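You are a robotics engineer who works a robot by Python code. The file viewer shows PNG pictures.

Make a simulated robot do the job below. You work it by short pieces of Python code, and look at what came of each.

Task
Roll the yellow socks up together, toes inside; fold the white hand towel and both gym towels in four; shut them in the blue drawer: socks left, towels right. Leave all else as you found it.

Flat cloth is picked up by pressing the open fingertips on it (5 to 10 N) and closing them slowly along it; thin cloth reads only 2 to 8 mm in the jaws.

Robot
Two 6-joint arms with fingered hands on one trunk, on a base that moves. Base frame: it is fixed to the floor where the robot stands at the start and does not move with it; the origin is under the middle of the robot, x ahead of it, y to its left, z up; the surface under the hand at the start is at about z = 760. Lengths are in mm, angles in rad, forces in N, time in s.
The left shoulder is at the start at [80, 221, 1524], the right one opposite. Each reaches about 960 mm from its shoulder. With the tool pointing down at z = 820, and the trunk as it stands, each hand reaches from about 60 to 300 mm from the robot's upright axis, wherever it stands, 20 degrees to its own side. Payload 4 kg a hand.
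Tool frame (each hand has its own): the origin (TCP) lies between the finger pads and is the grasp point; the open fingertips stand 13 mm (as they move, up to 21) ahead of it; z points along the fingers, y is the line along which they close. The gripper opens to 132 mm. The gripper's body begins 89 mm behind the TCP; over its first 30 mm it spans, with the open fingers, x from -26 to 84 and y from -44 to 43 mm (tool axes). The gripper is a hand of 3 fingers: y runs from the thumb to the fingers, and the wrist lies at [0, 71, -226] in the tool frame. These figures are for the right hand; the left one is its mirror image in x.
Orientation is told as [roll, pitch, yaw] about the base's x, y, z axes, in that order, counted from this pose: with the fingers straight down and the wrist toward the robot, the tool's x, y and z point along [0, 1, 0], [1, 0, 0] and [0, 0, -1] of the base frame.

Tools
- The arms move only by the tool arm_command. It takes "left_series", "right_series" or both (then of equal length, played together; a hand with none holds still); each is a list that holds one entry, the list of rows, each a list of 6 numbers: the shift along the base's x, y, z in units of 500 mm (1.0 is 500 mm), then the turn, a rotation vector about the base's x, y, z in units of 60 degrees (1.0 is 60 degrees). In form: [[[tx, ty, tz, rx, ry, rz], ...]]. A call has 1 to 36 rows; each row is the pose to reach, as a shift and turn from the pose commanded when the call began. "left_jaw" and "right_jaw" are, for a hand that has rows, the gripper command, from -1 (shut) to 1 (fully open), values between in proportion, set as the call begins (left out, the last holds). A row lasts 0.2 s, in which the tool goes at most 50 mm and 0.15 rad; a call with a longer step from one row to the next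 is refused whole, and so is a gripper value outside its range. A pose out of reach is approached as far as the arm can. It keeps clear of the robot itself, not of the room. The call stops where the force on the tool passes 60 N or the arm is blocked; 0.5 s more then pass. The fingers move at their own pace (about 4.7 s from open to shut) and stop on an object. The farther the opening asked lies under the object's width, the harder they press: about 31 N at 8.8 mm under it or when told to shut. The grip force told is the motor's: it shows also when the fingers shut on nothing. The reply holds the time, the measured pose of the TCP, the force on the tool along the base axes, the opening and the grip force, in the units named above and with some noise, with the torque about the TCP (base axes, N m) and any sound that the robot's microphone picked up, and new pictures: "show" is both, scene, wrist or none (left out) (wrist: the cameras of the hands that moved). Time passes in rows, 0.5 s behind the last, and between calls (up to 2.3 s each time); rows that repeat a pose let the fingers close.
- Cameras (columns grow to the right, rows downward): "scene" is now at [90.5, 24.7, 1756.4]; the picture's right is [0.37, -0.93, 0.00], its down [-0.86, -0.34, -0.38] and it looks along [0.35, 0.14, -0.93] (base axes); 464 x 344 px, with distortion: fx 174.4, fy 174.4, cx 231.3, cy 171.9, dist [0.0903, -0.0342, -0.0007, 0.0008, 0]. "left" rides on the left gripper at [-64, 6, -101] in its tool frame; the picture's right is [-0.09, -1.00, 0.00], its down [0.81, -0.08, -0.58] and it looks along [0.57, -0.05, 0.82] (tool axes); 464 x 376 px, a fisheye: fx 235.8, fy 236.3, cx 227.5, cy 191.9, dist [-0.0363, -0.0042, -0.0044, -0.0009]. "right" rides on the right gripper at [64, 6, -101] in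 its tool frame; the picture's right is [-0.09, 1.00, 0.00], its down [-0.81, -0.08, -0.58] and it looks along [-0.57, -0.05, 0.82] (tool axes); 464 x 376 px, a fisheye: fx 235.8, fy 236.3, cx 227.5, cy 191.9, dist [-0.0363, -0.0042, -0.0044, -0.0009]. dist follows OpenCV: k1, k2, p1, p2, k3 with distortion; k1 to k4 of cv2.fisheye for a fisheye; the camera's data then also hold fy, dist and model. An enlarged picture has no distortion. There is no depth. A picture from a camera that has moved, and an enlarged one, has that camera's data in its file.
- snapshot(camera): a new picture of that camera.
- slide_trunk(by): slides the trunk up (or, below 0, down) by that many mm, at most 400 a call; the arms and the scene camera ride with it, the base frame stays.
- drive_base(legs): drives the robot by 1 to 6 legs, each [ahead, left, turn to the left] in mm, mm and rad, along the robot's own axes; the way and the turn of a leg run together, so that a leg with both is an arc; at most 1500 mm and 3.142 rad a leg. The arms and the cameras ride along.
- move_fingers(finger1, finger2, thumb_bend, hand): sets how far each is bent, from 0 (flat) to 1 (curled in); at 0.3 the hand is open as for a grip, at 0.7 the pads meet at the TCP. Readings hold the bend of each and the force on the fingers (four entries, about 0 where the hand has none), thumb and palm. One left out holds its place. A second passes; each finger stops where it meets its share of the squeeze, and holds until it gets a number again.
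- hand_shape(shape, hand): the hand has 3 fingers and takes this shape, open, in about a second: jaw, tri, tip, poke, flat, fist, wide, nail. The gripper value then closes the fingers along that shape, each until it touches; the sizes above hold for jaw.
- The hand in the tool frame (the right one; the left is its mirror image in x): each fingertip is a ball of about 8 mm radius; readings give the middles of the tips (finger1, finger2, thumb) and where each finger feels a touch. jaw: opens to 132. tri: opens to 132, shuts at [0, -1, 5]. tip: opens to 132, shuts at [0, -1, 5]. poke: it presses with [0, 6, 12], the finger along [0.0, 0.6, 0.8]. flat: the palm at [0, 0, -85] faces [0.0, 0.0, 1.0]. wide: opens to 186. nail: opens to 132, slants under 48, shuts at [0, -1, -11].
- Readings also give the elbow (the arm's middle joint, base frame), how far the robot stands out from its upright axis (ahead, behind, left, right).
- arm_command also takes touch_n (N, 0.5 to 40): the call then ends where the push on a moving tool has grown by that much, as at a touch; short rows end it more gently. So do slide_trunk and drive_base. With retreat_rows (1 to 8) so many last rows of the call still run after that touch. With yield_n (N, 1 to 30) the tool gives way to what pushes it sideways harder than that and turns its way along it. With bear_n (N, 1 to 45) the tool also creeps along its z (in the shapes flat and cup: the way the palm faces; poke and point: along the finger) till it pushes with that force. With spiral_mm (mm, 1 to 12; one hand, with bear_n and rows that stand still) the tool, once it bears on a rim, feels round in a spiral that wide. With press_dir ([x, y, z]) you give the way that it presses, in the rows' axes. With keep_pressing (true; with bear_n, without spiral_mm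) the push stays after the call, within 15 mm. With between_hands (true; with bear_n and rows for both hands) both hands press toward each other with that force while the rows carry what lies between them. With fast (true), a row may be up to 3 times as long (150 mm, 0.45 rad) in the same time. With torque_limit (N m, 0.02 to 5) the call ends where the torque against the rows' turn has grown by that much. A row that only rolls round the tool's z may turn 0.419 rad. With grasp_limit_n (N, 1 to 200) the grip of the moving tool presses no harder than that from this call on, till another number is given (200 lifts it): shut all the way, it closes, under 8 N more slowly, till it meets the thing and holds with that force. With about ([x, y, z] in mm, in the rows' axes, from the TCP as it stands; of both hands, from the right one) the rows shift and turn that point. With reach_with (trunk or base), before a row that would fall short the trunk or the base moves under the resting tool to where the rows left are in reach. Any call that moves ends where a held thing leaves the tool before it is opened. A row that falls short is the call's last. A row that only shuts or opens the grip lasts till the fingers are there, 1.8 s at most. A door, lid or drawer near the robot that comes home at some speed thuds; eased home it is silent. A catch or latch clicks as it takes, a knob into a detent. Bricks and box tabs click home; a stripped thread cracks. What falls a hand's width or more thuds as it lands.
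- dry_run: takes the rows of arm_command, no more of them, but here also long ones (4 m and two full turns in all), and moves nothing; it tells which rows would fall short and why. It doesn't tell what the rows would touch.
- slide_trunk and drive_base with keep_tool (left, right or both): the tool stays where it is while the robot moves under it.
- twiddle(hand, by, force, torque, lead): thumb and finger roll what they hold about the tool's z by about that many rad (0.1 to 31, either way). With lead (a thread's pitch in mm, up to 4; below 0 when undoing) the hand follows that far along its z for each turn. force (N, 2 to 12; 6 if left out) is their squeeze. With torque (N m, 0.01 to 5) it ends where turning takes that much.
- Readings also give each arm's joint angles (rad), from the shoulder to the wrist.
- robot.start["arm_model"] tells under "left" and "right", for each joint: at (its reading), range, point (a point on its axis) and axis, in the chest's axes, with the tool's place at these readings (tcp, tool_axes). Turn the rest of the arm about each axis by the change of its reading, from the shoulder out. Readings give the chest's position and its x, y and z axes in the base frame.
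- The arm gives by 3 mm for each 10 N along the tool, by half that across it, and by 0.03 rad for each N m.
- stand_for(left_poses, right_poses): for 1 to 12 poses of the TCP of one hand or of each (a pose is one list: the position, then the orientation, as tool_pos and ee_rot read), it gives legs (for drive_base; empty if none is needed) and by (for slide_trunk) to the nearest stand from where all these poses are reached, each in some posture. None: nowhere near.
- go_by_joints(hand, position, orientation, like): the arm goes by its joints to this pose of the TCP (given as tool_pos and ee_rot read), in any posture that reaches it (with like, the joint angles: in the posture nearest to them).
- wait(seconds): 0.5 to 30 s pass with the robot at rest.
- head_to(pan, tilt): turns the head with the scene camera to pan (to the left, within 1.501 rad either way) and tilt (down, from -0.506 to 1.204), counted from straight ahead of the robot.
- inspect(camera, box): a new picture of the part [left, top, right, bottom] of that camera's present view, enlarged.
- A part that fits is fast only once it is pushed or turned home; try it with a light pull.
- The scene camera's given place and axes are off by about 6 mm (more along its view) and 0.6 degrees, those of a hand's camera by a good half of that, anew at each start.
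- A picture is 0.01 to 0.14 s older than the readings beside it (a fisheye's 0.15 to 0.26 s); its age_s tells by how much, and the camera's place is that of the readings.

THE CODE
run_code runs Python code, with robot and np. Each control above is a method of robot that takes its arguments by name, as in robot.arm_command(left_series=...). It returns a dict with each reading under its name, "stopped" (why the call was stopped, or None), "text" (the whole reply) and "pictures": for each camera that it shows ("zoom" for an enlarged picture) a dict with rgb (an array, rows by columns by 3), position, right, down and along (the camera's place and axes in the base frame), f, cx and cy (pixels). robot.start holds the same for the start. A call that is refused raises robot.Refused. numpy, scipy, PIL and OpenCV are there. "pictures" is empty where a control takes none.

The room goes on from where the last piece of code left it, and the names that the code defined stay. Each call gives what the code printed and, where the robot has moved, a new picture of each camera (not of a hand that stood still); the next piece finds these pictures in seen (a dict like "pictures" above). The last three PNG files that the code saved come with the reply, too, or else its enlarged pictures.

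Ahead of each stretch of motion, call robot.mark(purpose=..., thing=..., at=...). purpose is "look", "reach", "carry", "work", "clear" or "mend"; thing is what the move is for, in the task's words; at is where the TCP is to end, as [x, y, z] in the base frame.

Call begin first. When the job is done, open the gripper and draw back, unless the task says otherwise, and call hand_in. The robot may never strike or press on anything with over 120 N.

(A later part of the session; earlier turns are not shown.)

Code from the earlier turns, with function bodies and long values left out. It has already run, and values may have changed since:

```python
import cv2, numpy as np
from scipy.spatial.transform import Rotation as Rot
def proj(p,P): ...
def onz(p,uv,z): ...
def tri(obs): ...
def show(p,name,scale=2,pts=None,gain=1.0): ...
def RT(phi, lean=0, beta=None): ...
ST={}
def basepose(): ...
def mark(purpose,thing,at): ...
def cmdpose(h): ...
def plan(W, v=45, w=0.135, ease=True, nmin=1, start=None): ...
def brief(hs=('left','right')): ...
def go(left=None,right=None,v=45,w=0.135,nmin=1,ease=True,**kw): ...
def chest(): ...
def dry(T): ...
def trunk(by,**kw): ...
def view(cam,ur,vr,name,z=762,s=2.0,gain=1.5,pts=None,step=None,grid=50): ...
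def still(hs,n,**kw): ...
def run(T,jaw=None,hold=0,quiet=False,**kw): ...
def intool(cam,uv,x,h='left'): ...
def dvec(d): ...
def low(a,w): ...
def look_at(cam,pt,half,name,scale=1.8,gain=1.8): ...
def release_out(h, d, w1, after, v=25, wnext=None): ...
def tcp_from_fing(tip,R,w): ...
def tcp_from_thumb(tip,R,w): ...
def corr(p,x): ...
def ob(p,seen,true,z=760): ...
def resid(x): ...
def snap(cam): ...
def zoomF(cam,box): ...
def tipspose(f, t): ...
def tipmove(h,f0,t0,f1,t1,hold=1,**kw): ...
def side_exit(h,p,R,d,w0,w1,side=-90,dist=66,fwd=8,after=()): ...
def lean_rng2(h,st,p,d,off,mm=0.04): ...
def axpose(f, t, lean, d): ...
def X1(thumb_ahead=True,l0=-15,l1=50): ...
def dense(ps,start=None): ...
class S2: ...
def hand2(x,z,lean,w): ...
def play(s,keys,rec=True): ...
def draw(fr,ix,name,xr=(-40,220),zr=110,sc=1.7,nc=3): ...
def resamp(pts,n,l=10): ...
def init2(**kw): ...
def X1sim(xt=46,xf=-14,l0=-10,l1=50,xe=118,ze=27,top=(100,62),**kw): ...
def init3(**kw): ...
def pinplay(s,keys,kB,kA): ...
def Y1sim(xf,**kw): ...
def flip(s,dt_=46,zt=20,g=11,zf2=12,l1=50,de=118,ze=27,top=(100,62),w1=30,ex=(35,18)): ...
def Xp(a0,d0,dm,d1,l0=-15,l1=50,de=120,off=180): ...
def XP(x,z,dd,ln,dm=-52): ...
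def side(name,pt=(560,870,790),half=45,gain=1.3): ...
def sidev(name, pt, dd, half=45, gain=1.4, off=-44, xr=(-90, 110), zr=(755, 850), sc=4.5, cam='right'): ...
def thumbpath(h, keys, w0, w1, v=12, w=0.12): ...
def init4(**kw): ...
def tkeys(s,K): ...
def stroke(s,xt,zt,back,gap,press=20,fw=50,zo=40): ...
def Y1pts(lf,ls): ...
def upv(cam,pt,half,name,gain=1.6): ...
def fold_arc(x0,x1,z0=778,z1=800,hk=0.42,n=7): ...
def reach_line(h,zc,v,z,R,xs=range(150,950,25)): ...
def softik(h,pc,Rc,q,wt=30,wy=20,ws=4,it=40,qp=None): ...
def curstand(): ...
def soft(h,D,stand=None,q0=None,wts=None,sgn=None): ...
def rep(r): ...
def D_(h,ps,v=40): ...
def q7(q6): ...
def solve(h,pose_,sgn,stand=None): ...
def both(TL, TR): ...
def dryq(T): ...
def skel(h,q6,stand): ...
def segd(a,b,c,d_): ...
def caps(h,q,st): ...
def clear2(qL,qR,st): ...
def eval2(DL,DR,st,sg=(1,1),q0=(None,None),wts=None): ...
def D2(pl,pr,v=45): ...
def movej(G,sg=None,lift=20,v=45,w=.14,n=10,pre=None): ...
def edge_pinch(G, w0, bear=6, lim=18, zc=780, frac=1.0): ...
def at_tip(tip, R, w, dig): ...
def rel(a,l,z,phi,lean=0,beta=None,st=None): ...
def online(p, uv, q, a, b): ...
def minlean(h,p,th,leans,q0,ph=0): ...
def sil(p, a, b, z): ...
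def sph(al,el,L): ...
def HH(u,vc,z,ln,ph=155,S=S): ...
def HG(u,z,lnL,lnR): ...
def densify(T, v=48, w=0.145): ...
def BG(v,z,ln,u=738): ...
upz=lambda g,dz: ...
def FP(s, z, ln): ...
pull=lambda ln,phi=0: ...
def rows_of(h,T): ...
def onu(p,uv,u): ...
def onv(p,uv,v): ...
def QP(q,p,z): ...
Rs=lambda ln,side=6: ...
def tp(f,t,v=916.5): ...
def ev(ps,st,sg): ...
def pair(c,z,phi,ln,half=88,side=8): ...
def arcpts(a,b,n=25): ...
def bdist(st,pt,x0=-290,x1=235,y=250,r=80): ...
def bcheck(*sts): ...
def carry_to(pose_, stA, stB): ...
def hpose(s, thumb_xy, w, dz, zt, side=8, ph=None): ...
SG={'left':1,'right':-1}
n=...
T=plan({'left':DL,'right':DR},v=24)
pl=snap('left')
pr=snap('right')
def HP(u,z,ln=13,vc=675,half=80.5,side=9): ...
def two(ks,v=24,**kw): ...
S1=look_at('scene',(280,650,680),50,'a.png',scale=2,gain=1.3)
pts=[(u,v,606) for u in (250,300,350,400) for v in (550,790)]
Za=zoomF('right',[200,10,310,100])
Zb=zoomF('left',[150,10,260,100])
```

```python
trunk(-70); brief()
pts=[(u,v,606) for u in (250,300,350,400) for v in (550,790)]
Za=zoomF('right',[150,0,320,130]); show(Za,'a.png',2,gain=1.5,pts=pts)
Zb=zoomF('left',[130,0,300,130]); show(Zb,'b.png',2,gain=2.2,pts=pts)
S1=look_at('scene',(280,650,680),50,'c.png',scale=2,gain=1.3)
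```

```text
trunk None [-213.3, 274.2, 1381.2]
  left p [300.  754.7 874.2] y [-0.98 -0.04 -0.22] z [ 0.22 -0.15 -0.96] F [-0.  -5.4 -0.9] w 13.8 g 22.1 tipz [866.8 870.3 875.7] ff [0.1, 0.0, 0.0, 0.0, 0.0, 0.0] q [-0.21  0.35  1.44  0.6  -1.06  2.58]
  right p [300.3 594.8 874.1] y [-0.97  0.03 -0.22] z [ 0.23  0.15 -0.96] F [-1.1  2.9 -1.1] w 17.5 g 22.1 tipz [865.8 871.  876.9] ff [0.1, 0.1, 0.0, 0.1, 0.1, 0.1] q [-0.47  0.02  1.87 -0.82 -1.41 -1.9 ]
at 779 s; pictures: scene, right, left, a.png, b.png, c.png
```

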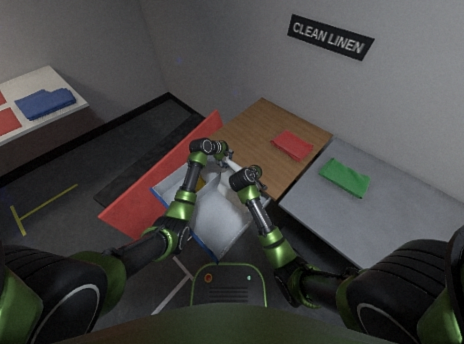

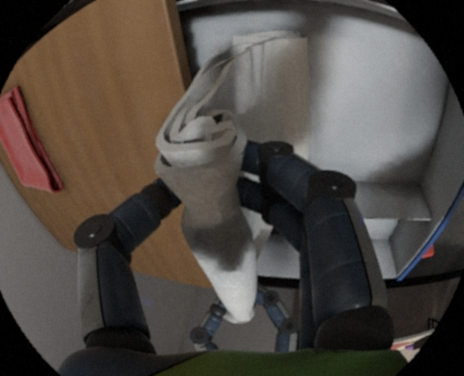

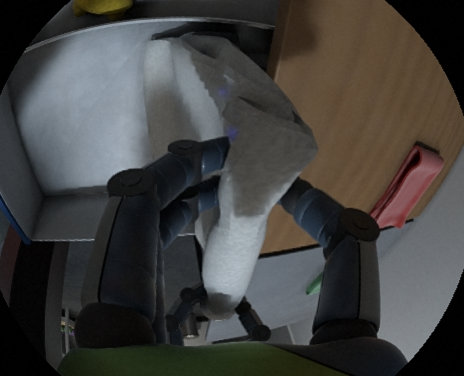

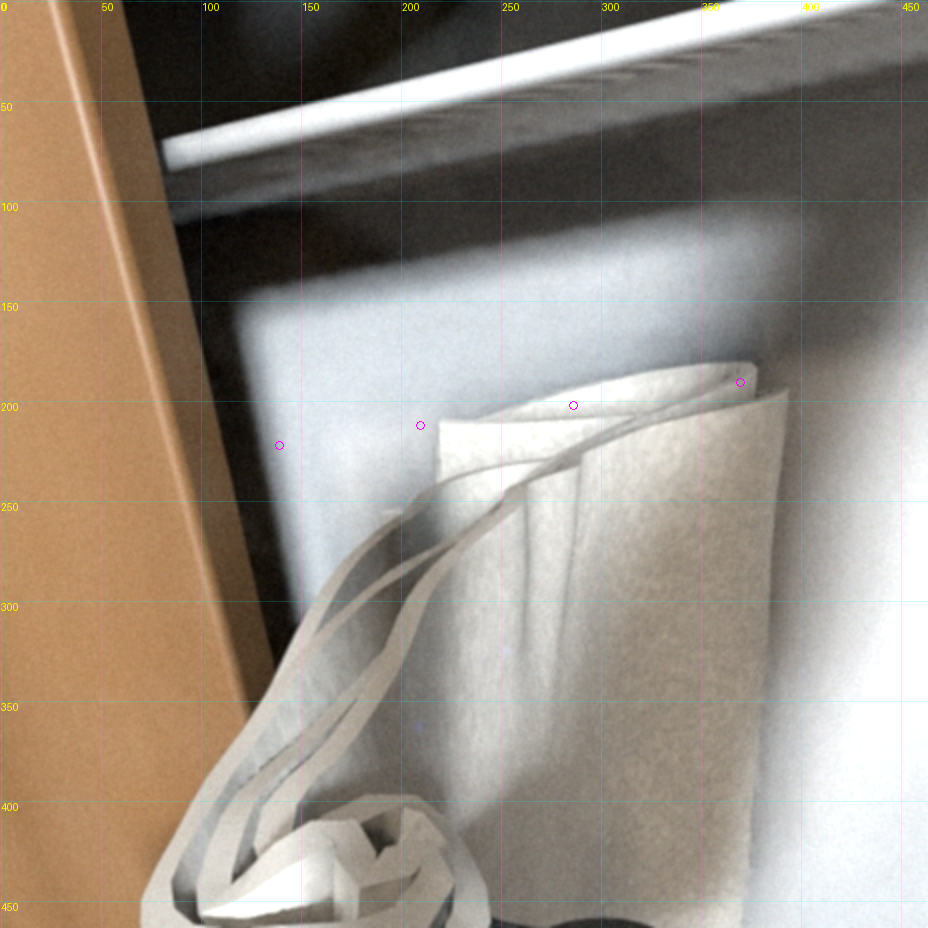

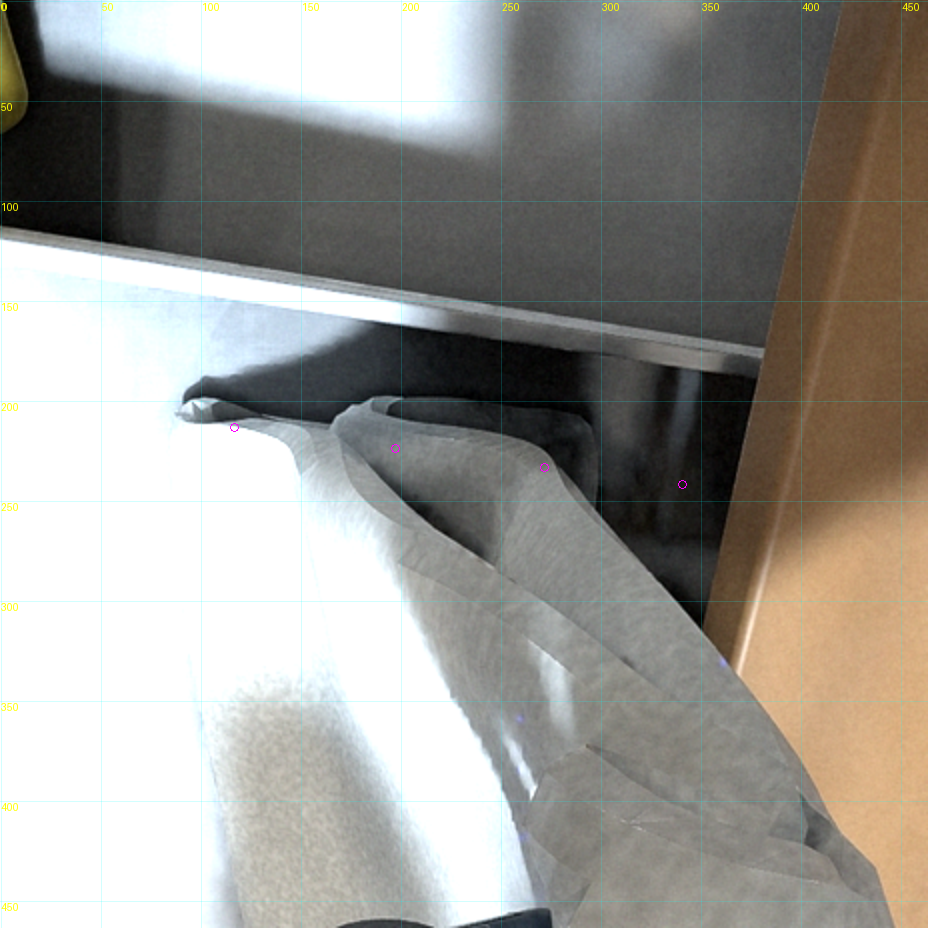

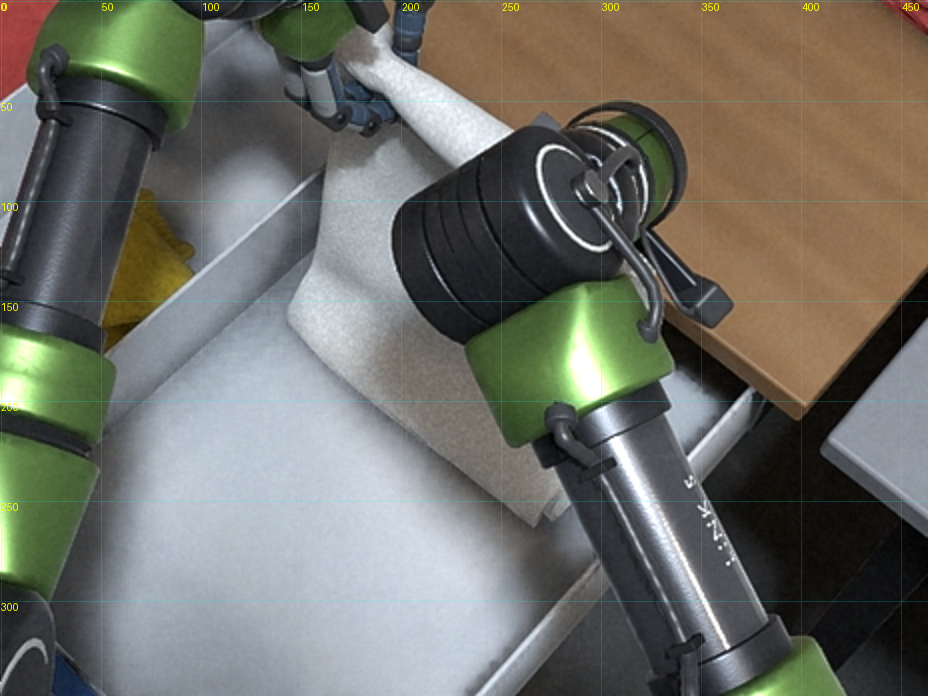

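```python
two([HP(238,866,vc=672),HP(170,815,vc=671),HP(105,758,vc=670),HP(45,700,15,vc=670)],v=20)
show(snap('left'),'b.png',2,gain=1.4); show(snap('right'),'c.png',2,gain=1.3)
view('scene',(-100,460),(460,900),'a.png',z=620,s=1.7,gain=1.3)
```

```text
[  0.2   0.   23.8 188.2] ['every row is in reach']
  left p [ 44.2 749.3 699.2] y [-0.97 -0.05 -0.26] z [ 0.26 -0.16 -0.95] F [ 0.2 -5.1 -0.5] w 13.9 g 22.2 tipz [692.3 695.1 701.5] ff [0.0, 0.0, 0.0, 0.0, 0.0, 0.0] q [ 0.23 -0.15  1.51  1.   -1.06  1.86]
  right p [ 44.1 590.  700.1] y [-0.97  0.04 -0.25] z [ 0.25  0.16 -0.96] F [ 0.   2.3 -1.3] w 17.7 g 22.5 tipz [691.6 696.9 703.5] ff [0.0, 0.1, 0.0, 0.0, 0.0, 0.0] q [-1.17  0.04  1.32 -0.93 -1.64 -1.06]
at 783 s; pictures: scene, right, left, b.png, c.png, a.png
```

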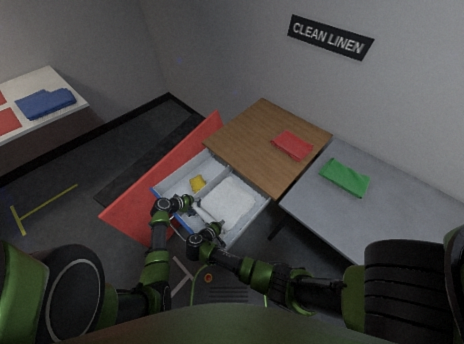

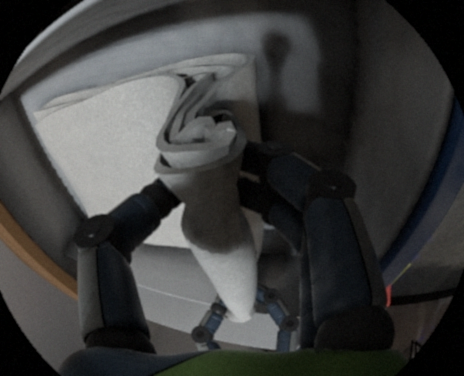

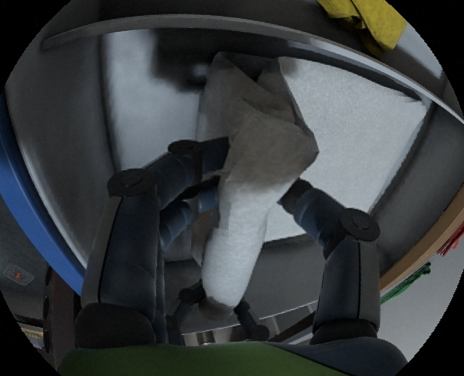

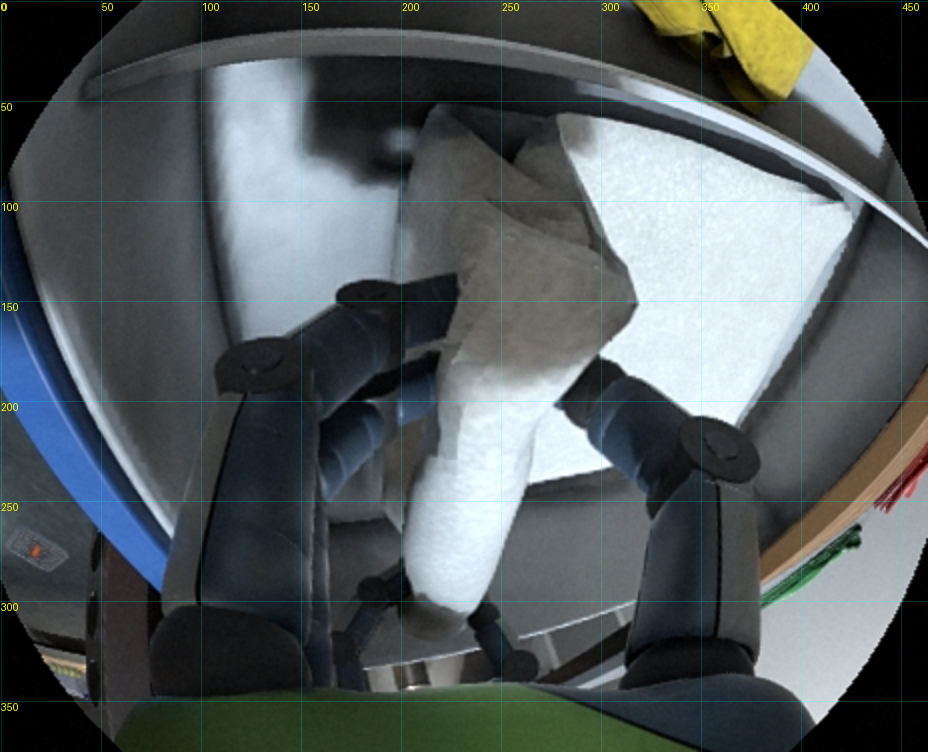

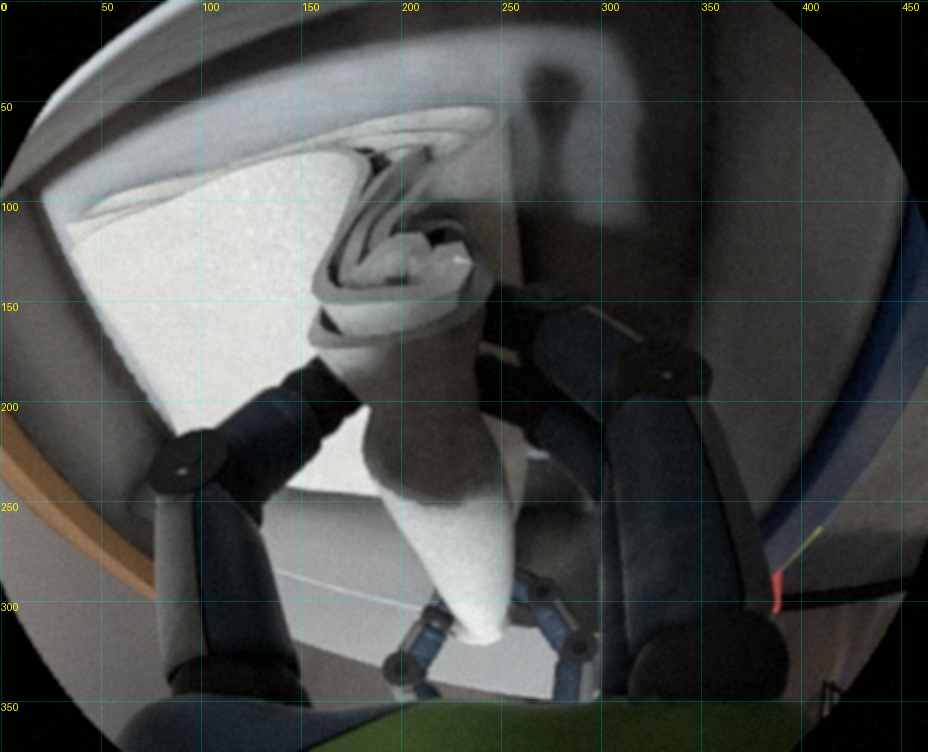

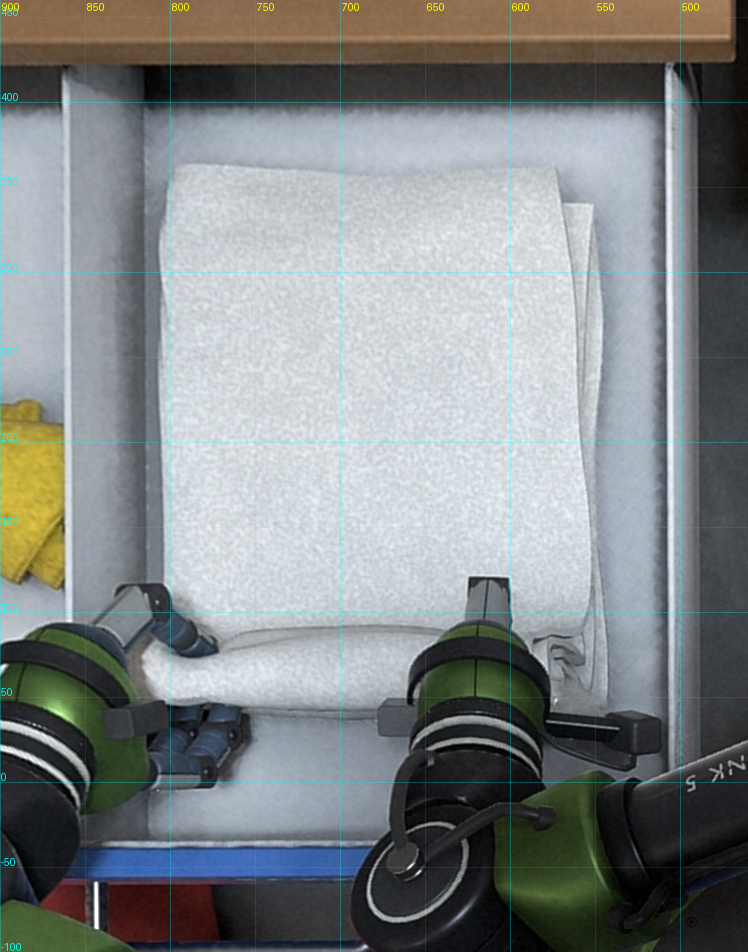

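```python
two([HP(30,712,15,vc=670),HP(14,723,15,vc=670)],v=10,quiet=True)
mark('clear','white hand towel',(-10,590,800))
n=6; T={}
for h in SG:
    p,R=cmdpose(h); T[h]=[(p-R[:,1]*15*(i+1)/n,R) for i in range(n)]
run(T,jaw={'left':46,'right':48},hold=1)
show(snap('left'),'b.png',2,gain=1.4); show(snap('right'),'c.png',2,gain=1.3)
view('scene',(-100,460),(460,900),'a.png',z=620,s=1.7,gain=1.3)
```

```text
[  0.    0.    2.5 181.7] ['every row is in reach']
Traceback (most recent call last):
  File "code331", line 1, in <module>
    two([HP(30,712,15,vc=670),HP(14,723,15,vc=670)],v=10,quiet=True)
    ~~~^^^^^^^^^^^^^^^^^^^^^^^^^^^^^^^^^^^^^^^^^^^^^^^^^^^^^^^^^^^^^
  File "code327", line 6, in two
    assert r[2]<6 and r[3]<2 and r[4]>5 and d==['every row is in reach']
           ^^^^^^^^^^^^^^^^^^^^^^^^^^^^^^^^^^^^^^^^^^^^^^^^^^^^^^^^^^^^^
AssertionError
at 783 s; pictures: scene
```

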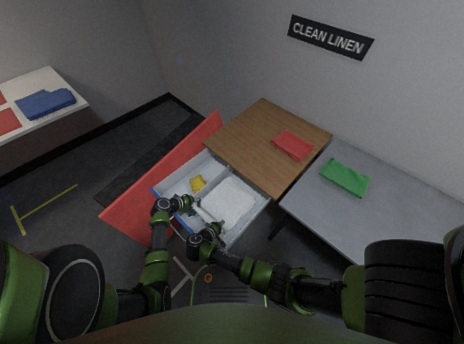

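```python
q0=(ST['left_joint angles'],ST['right_joint angles'])
for sd,ln in ((9,15),(13,15),(16,15),(14,8),(14,20)):
    ks=[HP(30,712,ln,vc=670,side=sd),HP(14,723,ln,vc=670,side=sd),HP(10,790,ln,vc=670,side=sd)]
    T=plan({h:[k[h] for k in ks] for h in SG},v=10,w=.1); r=eval2(T['left'],T['right'],curstand(),q0=q0); print(sd,ln,np.round(r[2:],1))
cl,_=caps('left',r[0][3][-1],curstand()); cr,_=caps('right',r[1][3][-1],curstand())
print(np.array([[segd(a,b_,c,d_)-r1-r2 for c,d_,r2 in cr] for a,b_,r1 in cl]).round(0))
```

```text
9 15 [  0.    0.   -4.1 182.2]
13 15 [  0.1   0.   -1.4 189.9]
16 15 [  0.1   0.    3.7 191.4]
14 8 [  0.2   0.   18.5 193.7]
14 20 [  0.7   0.  -12.4 180.9]
[[261. 165.  40.  44. 111. 192. 196.]
 [261. 165. -11.  -7.  51. 126. 152.]
 [315. 205.  -1.   3.  58. 127. 162.]
 [452. 345. 152. 140. 136. 160. 223.]
 [442. 337. 155. 137. 118. 135. 201.]
 [463. 358. 191. 161. 135. 111. 209.]
 [529. 424. 253. 224. 202. 210. 282.]]
at 783 s; pictures: none, as the robot has not moved
```

```python
two([HP(30,712,9,vc=670,side=12),HP(14,724,6,vc=670,side=14)],v=10,quiet=True)
mark('clear','white hand towel',(5,590,800))
n=6; T={}
for h in SG:
    p,R=cmdpose(h); T[h]=[(p-R[:,1]*13*(i+1)/n,R) for i in range(n)]
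run(T,jaw={'left':48,'right':50},hold=1)
show(snap('left'),'b.png',2,gain=1.4); show(snap('right'),'c.png',2,gain=1.3)
view('scene',(-100,460),(460,900),'a.png',z=620,s=1.7,gain=1.3)
```

```text
[  0.2   0.   24.9 192.2] ['every row is in reach']
  left p [ 26.1 751.1 724.9] y [-0.99 -0.03 -0.1 ] z [ 0.11 -0.24 -0.96] F [-0.7 -2.8 -0.3] w 49.6 g 0.1 tipz [713.3 720.3 724.2] ff [0.1, 0.0, 0.0, 0.0, 0.0, 0.0] q [ 0.23 -0.11  1.59  0.82 -1.24  2.09]
  right p [ 25.  590.4 725. ] y [-0.99  0.02 -0.1 ] z [ 0.1   0.24 -0.96] F [-0.6  0.2 -0.9] w 50.0 g 0.0 tipz [713.7 719.8 724.2] ff [0.0, 0.0, 0.0, 0.0, 0.0, 0.1] q [-1.16 -0.05  1.53 -0.82 -1.58 -1.1 ]
at 787 s; pictures: scene, right, left, b.png, c.png, a.png
```

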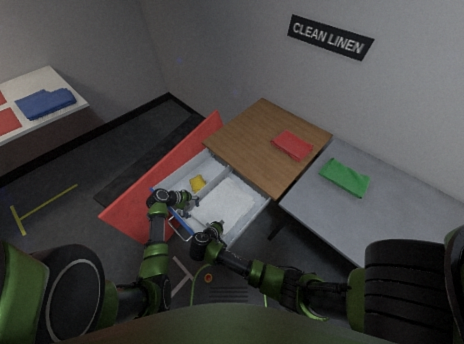

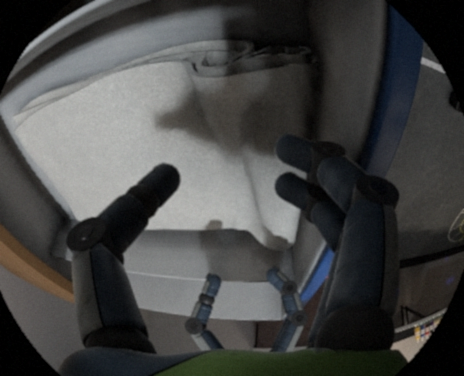

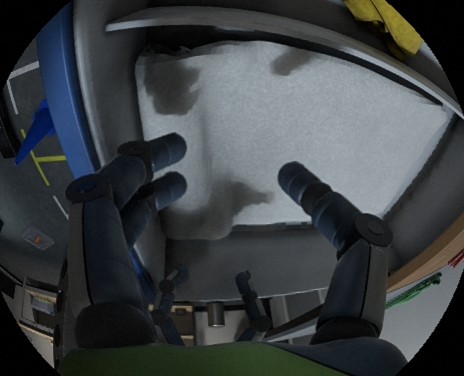

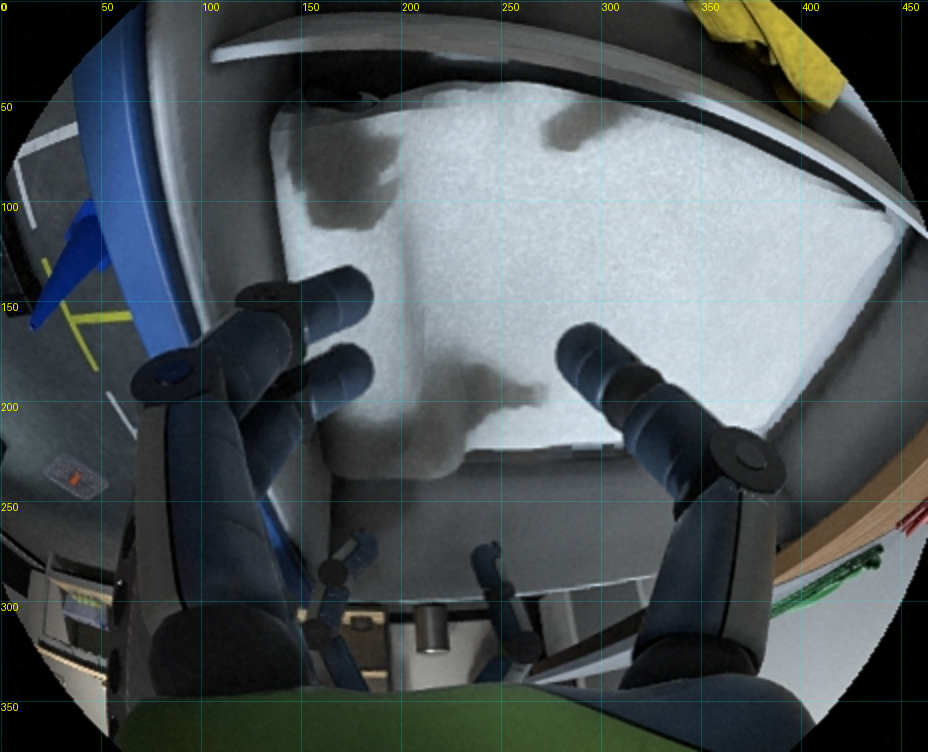

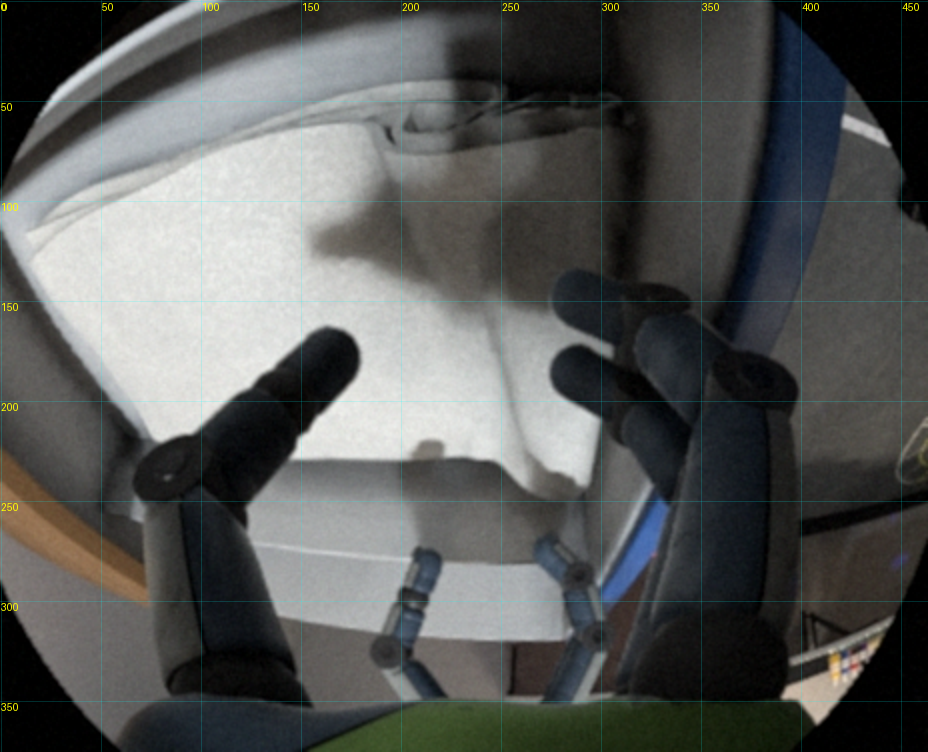

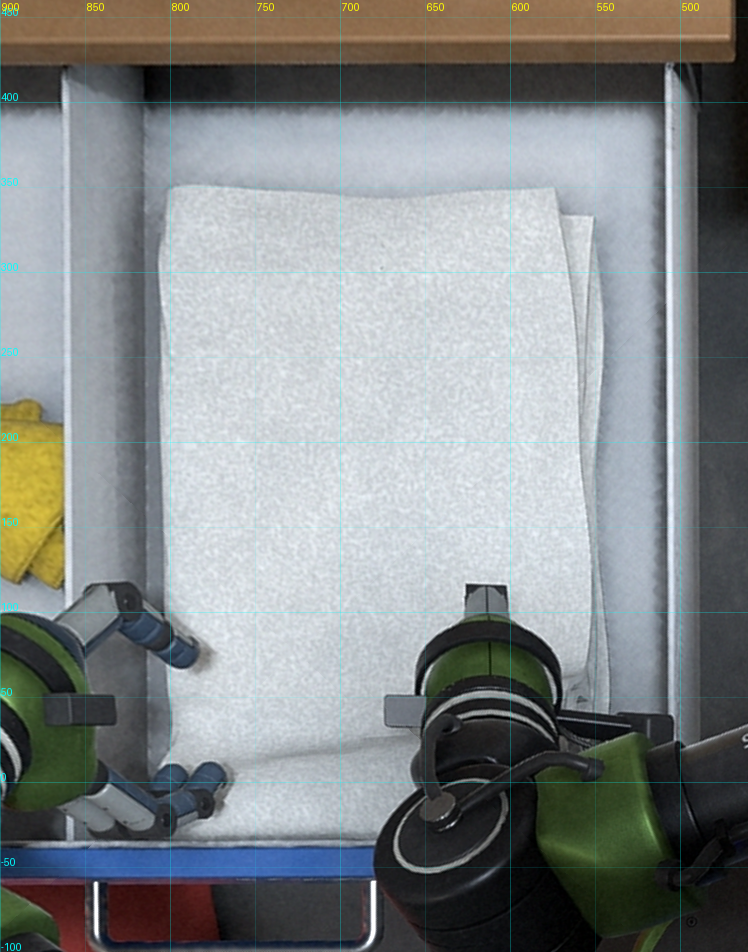

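```python
pts=[(u,555,606) for u in (-38,0,50,100)]
Za=zoomF('right',[165,20,325,110]); show(Za,'a.png',2,gain=2.6,pts=pts)
Zb=zoomF('left',[120,20,260,100]); show(Zb,'b.png',2,gain=2.6,pts=[(u,800,606) for u in (-38,0,50,100)])
Zc=zoomF('left',[140,170,270,260]); show(Zc,'c.png',2,gain=2.0,pts=[(u,560,z) for u in (-38,0,50) for z in (606,656)])
```

```text
at 787 s; pictures: a.png, b.png, c.png
```

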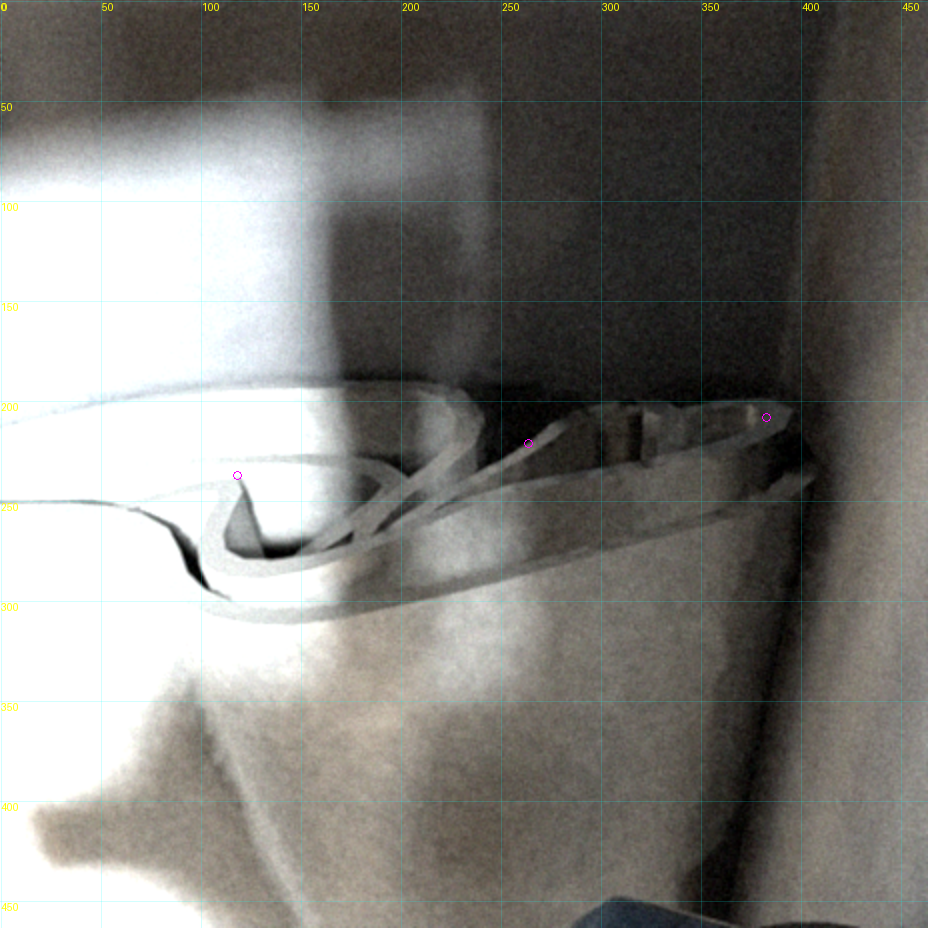

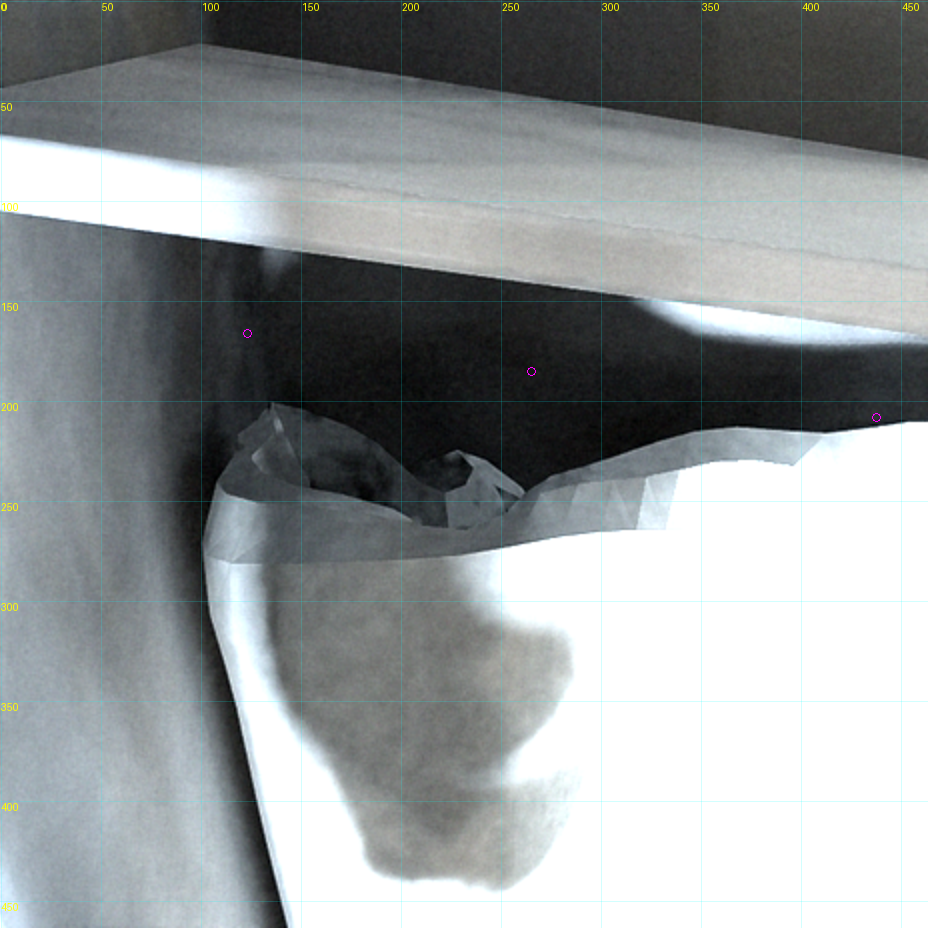

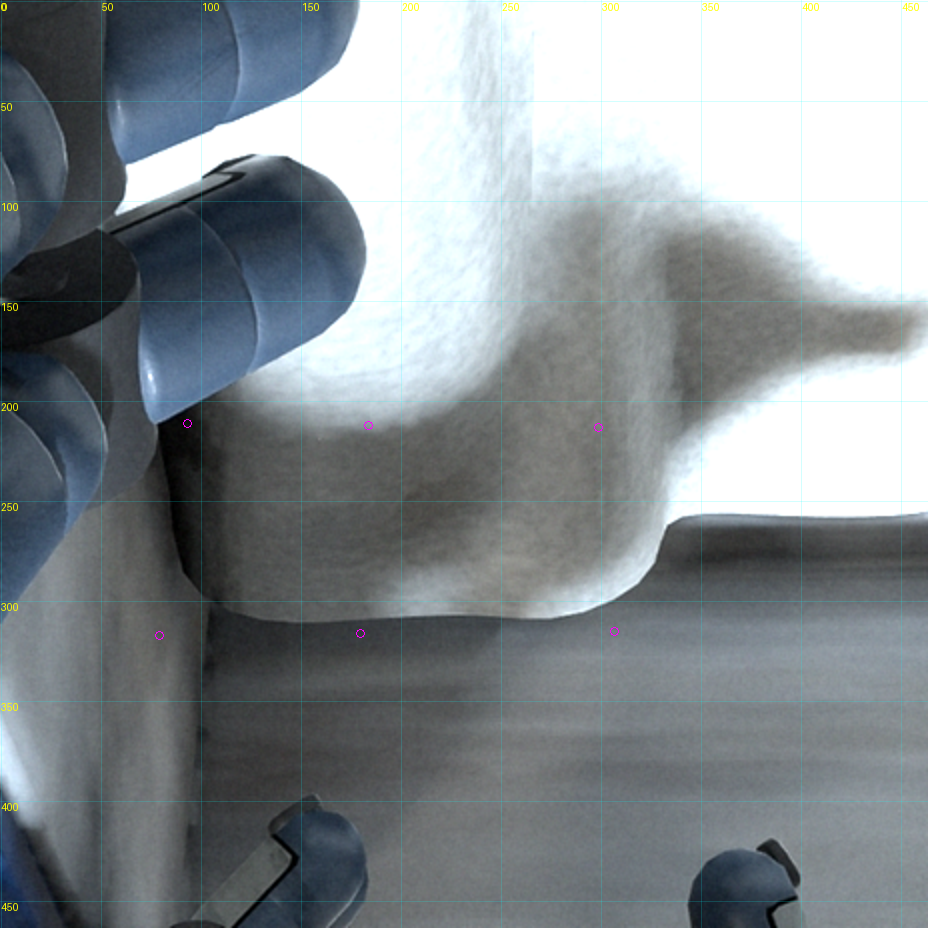

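```python
GS=(100,300,0,1300); b=basepose(); cs=curstand(); stA=(b[0],b[1],b[2],cs[3])
preL=(np.array([742,698,850.]),RT(87,6,87)); preR=(np.array([732,172,850.]),RT(90,6,270))
for h,g,sg in (('left',preL,1),('right',preR,-1)): print(solve(h,g,sg,GS))
GL=carry_to(preL,stA,GS); print(GL[0].round(0))
RD=RT(180,30,180); dg=lambda u,z: at_tip((u,676,z),RD,22,1)
pL,RL_=cmdpose('left'); pR,RR_=cmdpose('right')
WL=[(pL+[0,15,45],RL_),((pL+GL[0])/2+[0,0,20],RT(155,8,150)),GL]
WR=[(pR+[25,5,20],RR_),((170,640,725),RT(180,18,190)),dg(255,665),dg(255,634)]
T=both(plan({'left':WL},v=36)['left'],plan({'right':WR},v=26)['right'])
r=eval2(T['left'],T['right'],cs,q0=(ST['left_joint angles'],ST['right_joint angles'])); print(np.round(r[2:],1),rep(r[0]),rep(r[1]))
T=densify({'left':r[0][0],'right':r[1][0]}); d=dryq(T); print(d,len(T['left']))
print(rep(soft('right',[dg(255,626),dg(325,626)],q0=q7(r[1][3][-1]))))
```

```text
(array([ 0.46,  0.64,  1.17,  0.83, -1.87,  1.53]), array([  3.96, -15.33]), np.float64(0.12966108410448507))
(array([-0.25,  0.51,  1.43, -0.63, -1.87, -1.67]), array([ 4.22, -9.18]), np.float64(0.08811610919299027))
[  36. 1037.  931.]
[ 15.4   0.2  40.8 191.9] start dev [ 0. -0.] max tilt 4 yaw 15 end [  4. -15.] perr 0.1 dq 0.08 start dev [0. 0.] max tilt 5 yaw 8 end [ 5. -8.] perr 0.2 dq 0.26
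['every row is in reach'] 14
start dev [  7. -10.] max tilt 9 yaw 14 end [  9. -14.] perr 0.3 dq 0.21
at 787 s; pictures: scene
```

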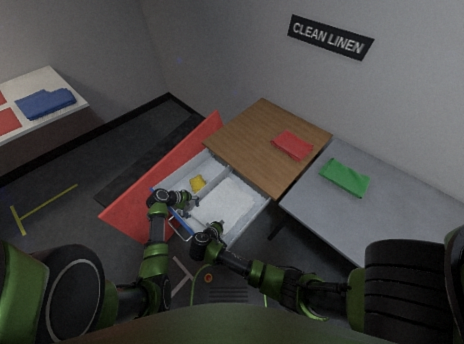

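```python
for phi,ln in ((180,22),(170,25),(160,28),(150,30),(165,20)):
    R_=RT(phi,ln,phi); r=soft('right',[at_tip((u,676,626),R_,22,1) for u in (240,275,310)],cs,sgn=-1); print(phi,ln,rep(r),r[3][-1].round(2))
for st in [(100,300,0,1380),(100,300,0,1420),(60,300,0,1380),(100,300,10,1380),(100,280,15,1400)]:
    a=soft('left',[((742,698,z),RT(87,6,87)) for z in (850,780,1000)],st,sgn=1); c=soft('right',[((732,172,z),RT(90,6,270)) for z in (850,780,1000)],st,sgn=-1)
    print(st,a[1].round(0).tolist(),a[2].round(0),c[1].round(0).tolist(),c[2].round(0))
```

```text
180 22 start dev [ 4. -6.] max tilt 6 yaw 10 end [  6. -10.] perr 0.2 dq 0.11 [-0.5   0.53  0.33 -1.42 -0.84 -0.97]
170 25 start dev [  8. -11.] max tilt 10 yaw 15 end [ 10. -15.] perr 0.4 dq 0.11 [-0.51  0.53  0.33 -1.38 -0.89 -0.91]
160 28 start dev [ 11. -15.] max tilt 12 yaw 19 end [ 12. -19.] perr 5.8 dq 0.10 [-0.53  0.54  0.33 -1.33 -0.99 -0.86]
150 30 start dev [ 15. -20.] max tilt 16 yaw 24 end [ 16. -24.] perr 6.0 dq 0.10 [-0.53  0.54  0.33 -1.27 -1.03 -0.83]
165 20 start dev [ 7. -9.] max tilt 9 yaw 12 end [  9. -12.] perr 5.8 dq 0.10 [-0.5   0.55  0.33 -1.25 -0.95 -0.94]
(100, 300, 0, 1380) [[0.0, -0.0], [5.0, -4.0], [29.0, -27.0]] [0. 0. 1.] [[0.0, -0.0], [0.0, -0.0], [10.0, -18.0]] [0. 0. 0.]
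(100, 300, 0, 1420) [[1.0, -1.0], [10.0, -7.0], [21.0, -18.0]] [0. 0. 1.] [[0.0, -0.0], [1.0, -0.0], [7.0, -13.0]] [0. 0. 0.]
(60, 300, 0, 1380) [[4.0, -3.0], [12.0, -9.0], [13.0, -12.0]] [0. 0. 1.] [[0.0, -0.0], [1.0, -1.0], [7.0, -14.0]] [0. 0. 0.]
(100, 300, 10, 1380) [[3.0, -3.0], [11.0, -8.0], [14.0, -13.0]] [0. 0. 1.] [[0.0, -0.0], [0.0, -0.0], [13.0, -19.0]] [0. 0. 0.]
(100, 280, 15, 1400) [[9.0, -7.0], [17.0, -13.0], [1.0, 1.0]] [6. 6. 0.] [[0.0, -0.0], [0.0, -0.0], [12.0, -19.0]] [0. 0. 0.]
at 787 s; pictures: none, as the robot has not moved
```

```python
st2=cs[:3]+(cs[3]-60,)
r=soft('right',[dg(250,626),dg(285,626),dg(320,626)],st2,sgn=-1); print(rep(r),r[3][-1].round(2))
for st in [(100,300,0,1340),(130,300,0,1350),(110,300,-8,1350)]:
    a=soft('left',[((742,698,z),RT(87,6,87)) for z in (830,780,900)],st,sgn=1); c=soft('right',[((732,172,z),RT(90,6,270)) for z in (830,780,900)],st,sgn=-1)
    print(st,a[1].round(0).tolist(),a[2].round(0),c[1].round(0).tolist(),c[2].round(0),bcheck(b,st[:3]))
GS=(110,300,-4,1350); GL=carry_to((preL[0]+[0,0,0],preL[1]),stA,GS)
WL=[(pL+[0,15,45],RL_),((pL+GL[0])/2+[0,0,20],RT(155,8,150)),GL]
WR=[(pR+[25,5,15],RR_),((170,640,730),RT(180,18,190)),dg(250,696)]
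T=both(plan({'left':WL},v=36)['left'],plan({'right':WR},v=26)['right'])
r=eval2(T['left'],T['right'],cs,q0=(ST['left_joint angles'],ST['right_joint angles'])); print(np.round(r[2:],1),rep(r[0]),rep(r[1]))
T=densify({'left':r[0][0],'right':r[1][0]}); d=dryq(T); print(d,len(T['left']))
assert r[4]>10 and d==['every row is in reach'] and np.abs(r[1][1]).max()<3
mark('reach','white hand towel',dg(250,626)[0])
run(T,jaw={'left':66,'right':22},quiet=True)
trunk(-60); brief()
view('scene',(-100,460),(460,900),'a.png',z=620,s=1.7,gain=1.3)
```

```text
start dev [ 0. -0.] max tilt 0 yaw 0 end [ 0. -0.] perr 0.0 dq 0.07 [-0.58  0.52  0.48 -1.38 -1.19 -1.08]
(100, 300, 0, 1340) [[0.0, -2.0], [1.0, -1.0], [4.0, -17.0]] [0. 0. 0.] [[0.0, -0.0], [0.0, -0.0], [5.0, -11.0]] [0. 0. 0.] {'end': array([100., 300.,  -0.]), 'leg': 55, 'cone': 98, 'col': 24}
(130, 300, 0, 1350) [[2.0, -8.0], [1.0, -1.0], [6.0, -19.0]] [0. 0. 0.] [[0.0, -1.0], [0.0, -0.0], [6.0, -12.0]] [0. 0. 0.] {'end': array([130., 300.,  -0.]), 'leg': 25, 'cone': 98, 'col': 21}
(110, 300, -8, 1350) [[3.0, -11.0], [1.0, -1.0], [7.0, -21.0]] [0. 0. 0.] [[0.0, -0.0], [0.0, -0.0], [3.0, -7.0]] [0. 0. 0.] {'end': array([110., 300.,  -8.]), 'leg': 36, 'cone': 98, 'col': 17}
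[ 11.7   0.1  42.  192.1] start dev [ 0. -0.] max tilt 3 yaw 12 end [  3. -12.] perr 0.1 dq 0.11 start dev [0. 0.] max tilt 0 yaw 0 end [ 0. -0.] perr 0.0 dq 0.15
['every row is in reach'] 12
trunk None [-215.0, 275.1, 1321.2]
  left p [ -23.8 1042.   821. ] y [-0.83  0.55 -0.09] z [ 0.1  -0.01 -0.99] F [-0.4 -1.6 -0.6] w 65.6 g 0.2 tipz [813.5 812.1 820.5] ff [0.1, 0.1, 0.0, 0.1, 0.0, 0.0] q [ 0.56  0.57  1.16  0.8  -1.88  1.42]
  right p [261.7 676.8 649.3] y [-0.87 -0.01 -0.49] z [ 0.49  0.01 -0.87] F [-1.2  0.5 -0.7] w 22.3 g 0.0 tipz [635.9 635.5 655.3] ff [0.0, 0.0, 0.0, 0.1, 0.0, 0.0] q [-0.73  0.39  0.76 -1.28 -1.34 -1.19]
at 792 s; pictures: scene, right, left, a.png
```

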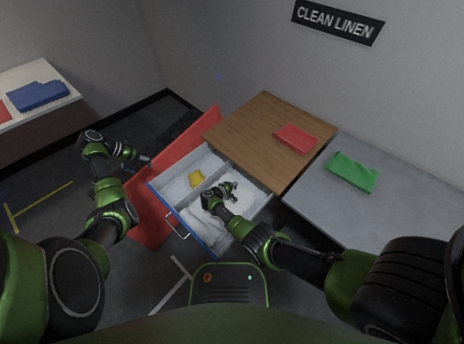

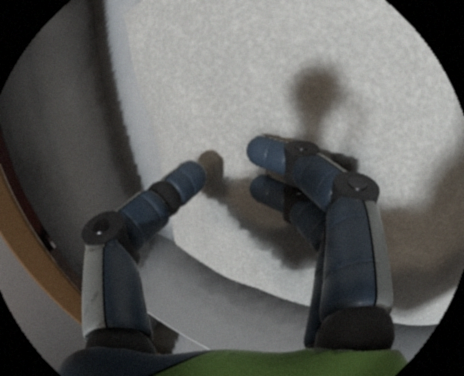

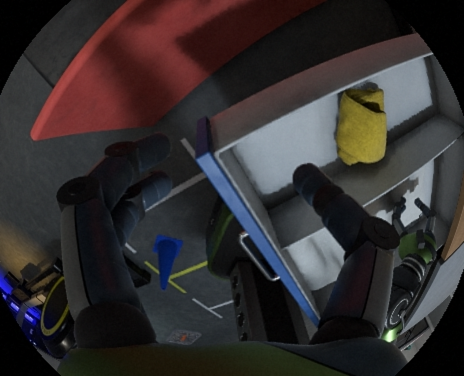

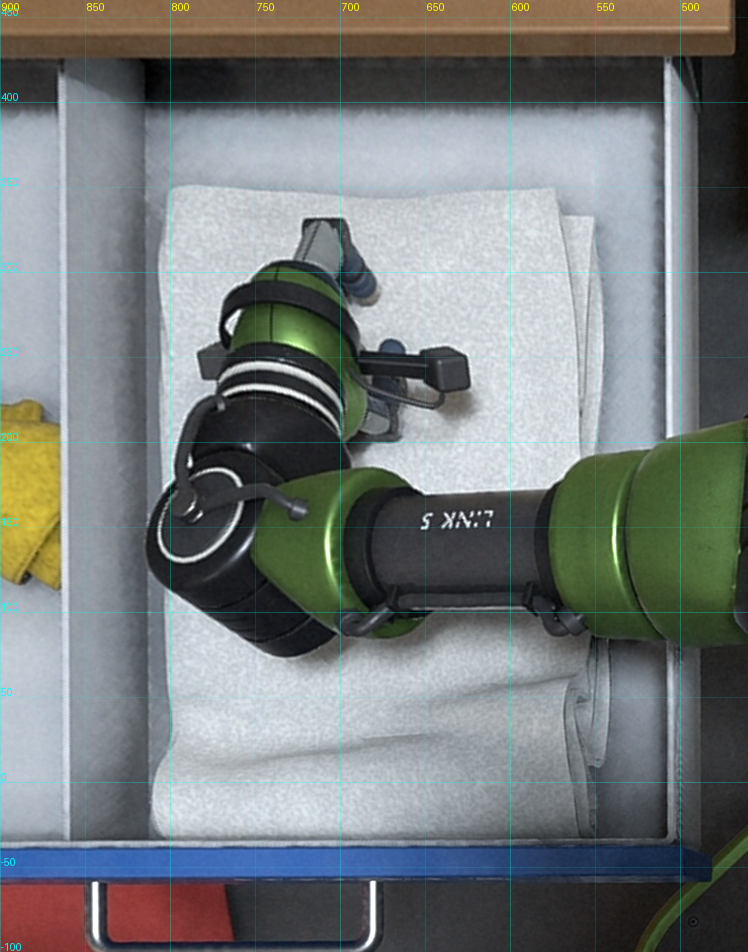

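```python
p,R=cmdpose('right')
mark('work','white hand towel',p+[68,0,-11])
go(right=[(p+[0,0,-11.5],R)],v=6,hold=3)
```

```text
note: ['left_mean force: [-0.06, -1.57, -0.42]', 'right_mean force: [-1.49, 0.04, 2.0]']
  right p [261.7 677.2 638.6] y [-0.87 -0.01 -0.49] z [ 0.49  0.01 -0.87] F [-1.7  0.2  2.6] w 21.2 g 0.0 tipz [625.4 625.4 644.6] ff [0.1, 0.0, 0.0, 0.0, 0.0, 0.0] q [-0.73  0.42  0.67 -1.29 -1.32 -1.14]
at 793 s; pictures: scene, right
```

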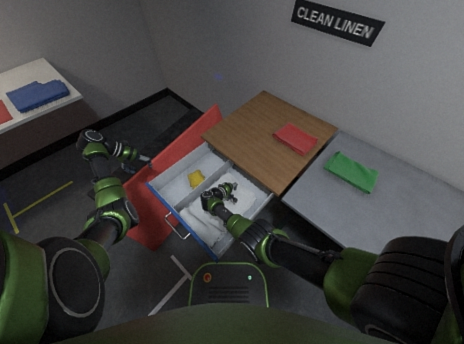

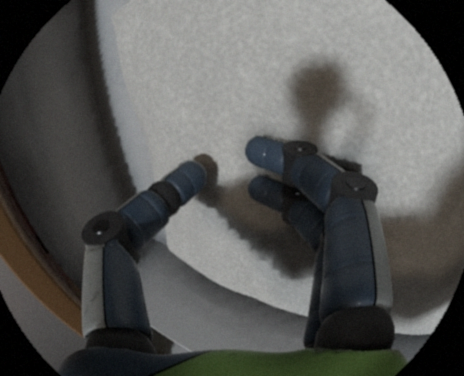

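```python
p,R=cmdpose('right')
go(right=[(p+[38,0,-0.7],R)],v=8,hold=1)
view('scene',(-100,460),(460,900),'a.png',z=620,s=1.7,gain=1.3)
```

```text
right p [299.  678.4 637.8] y [-0.87 -0.01 -0.49] z [ 0.49  0.01 -0.87] F [-2.9  0.3  5.1] w 22.1 g 0.1 tipz [624.  624.3 643.7] ff [0.1, 0.0, 0.1, 0.0, 0.0, 0.0] q [-0.65  0.45  0.61 -1.33 -1.25 -1.13]
at 795 s; pictures: scene, right, a.png
```

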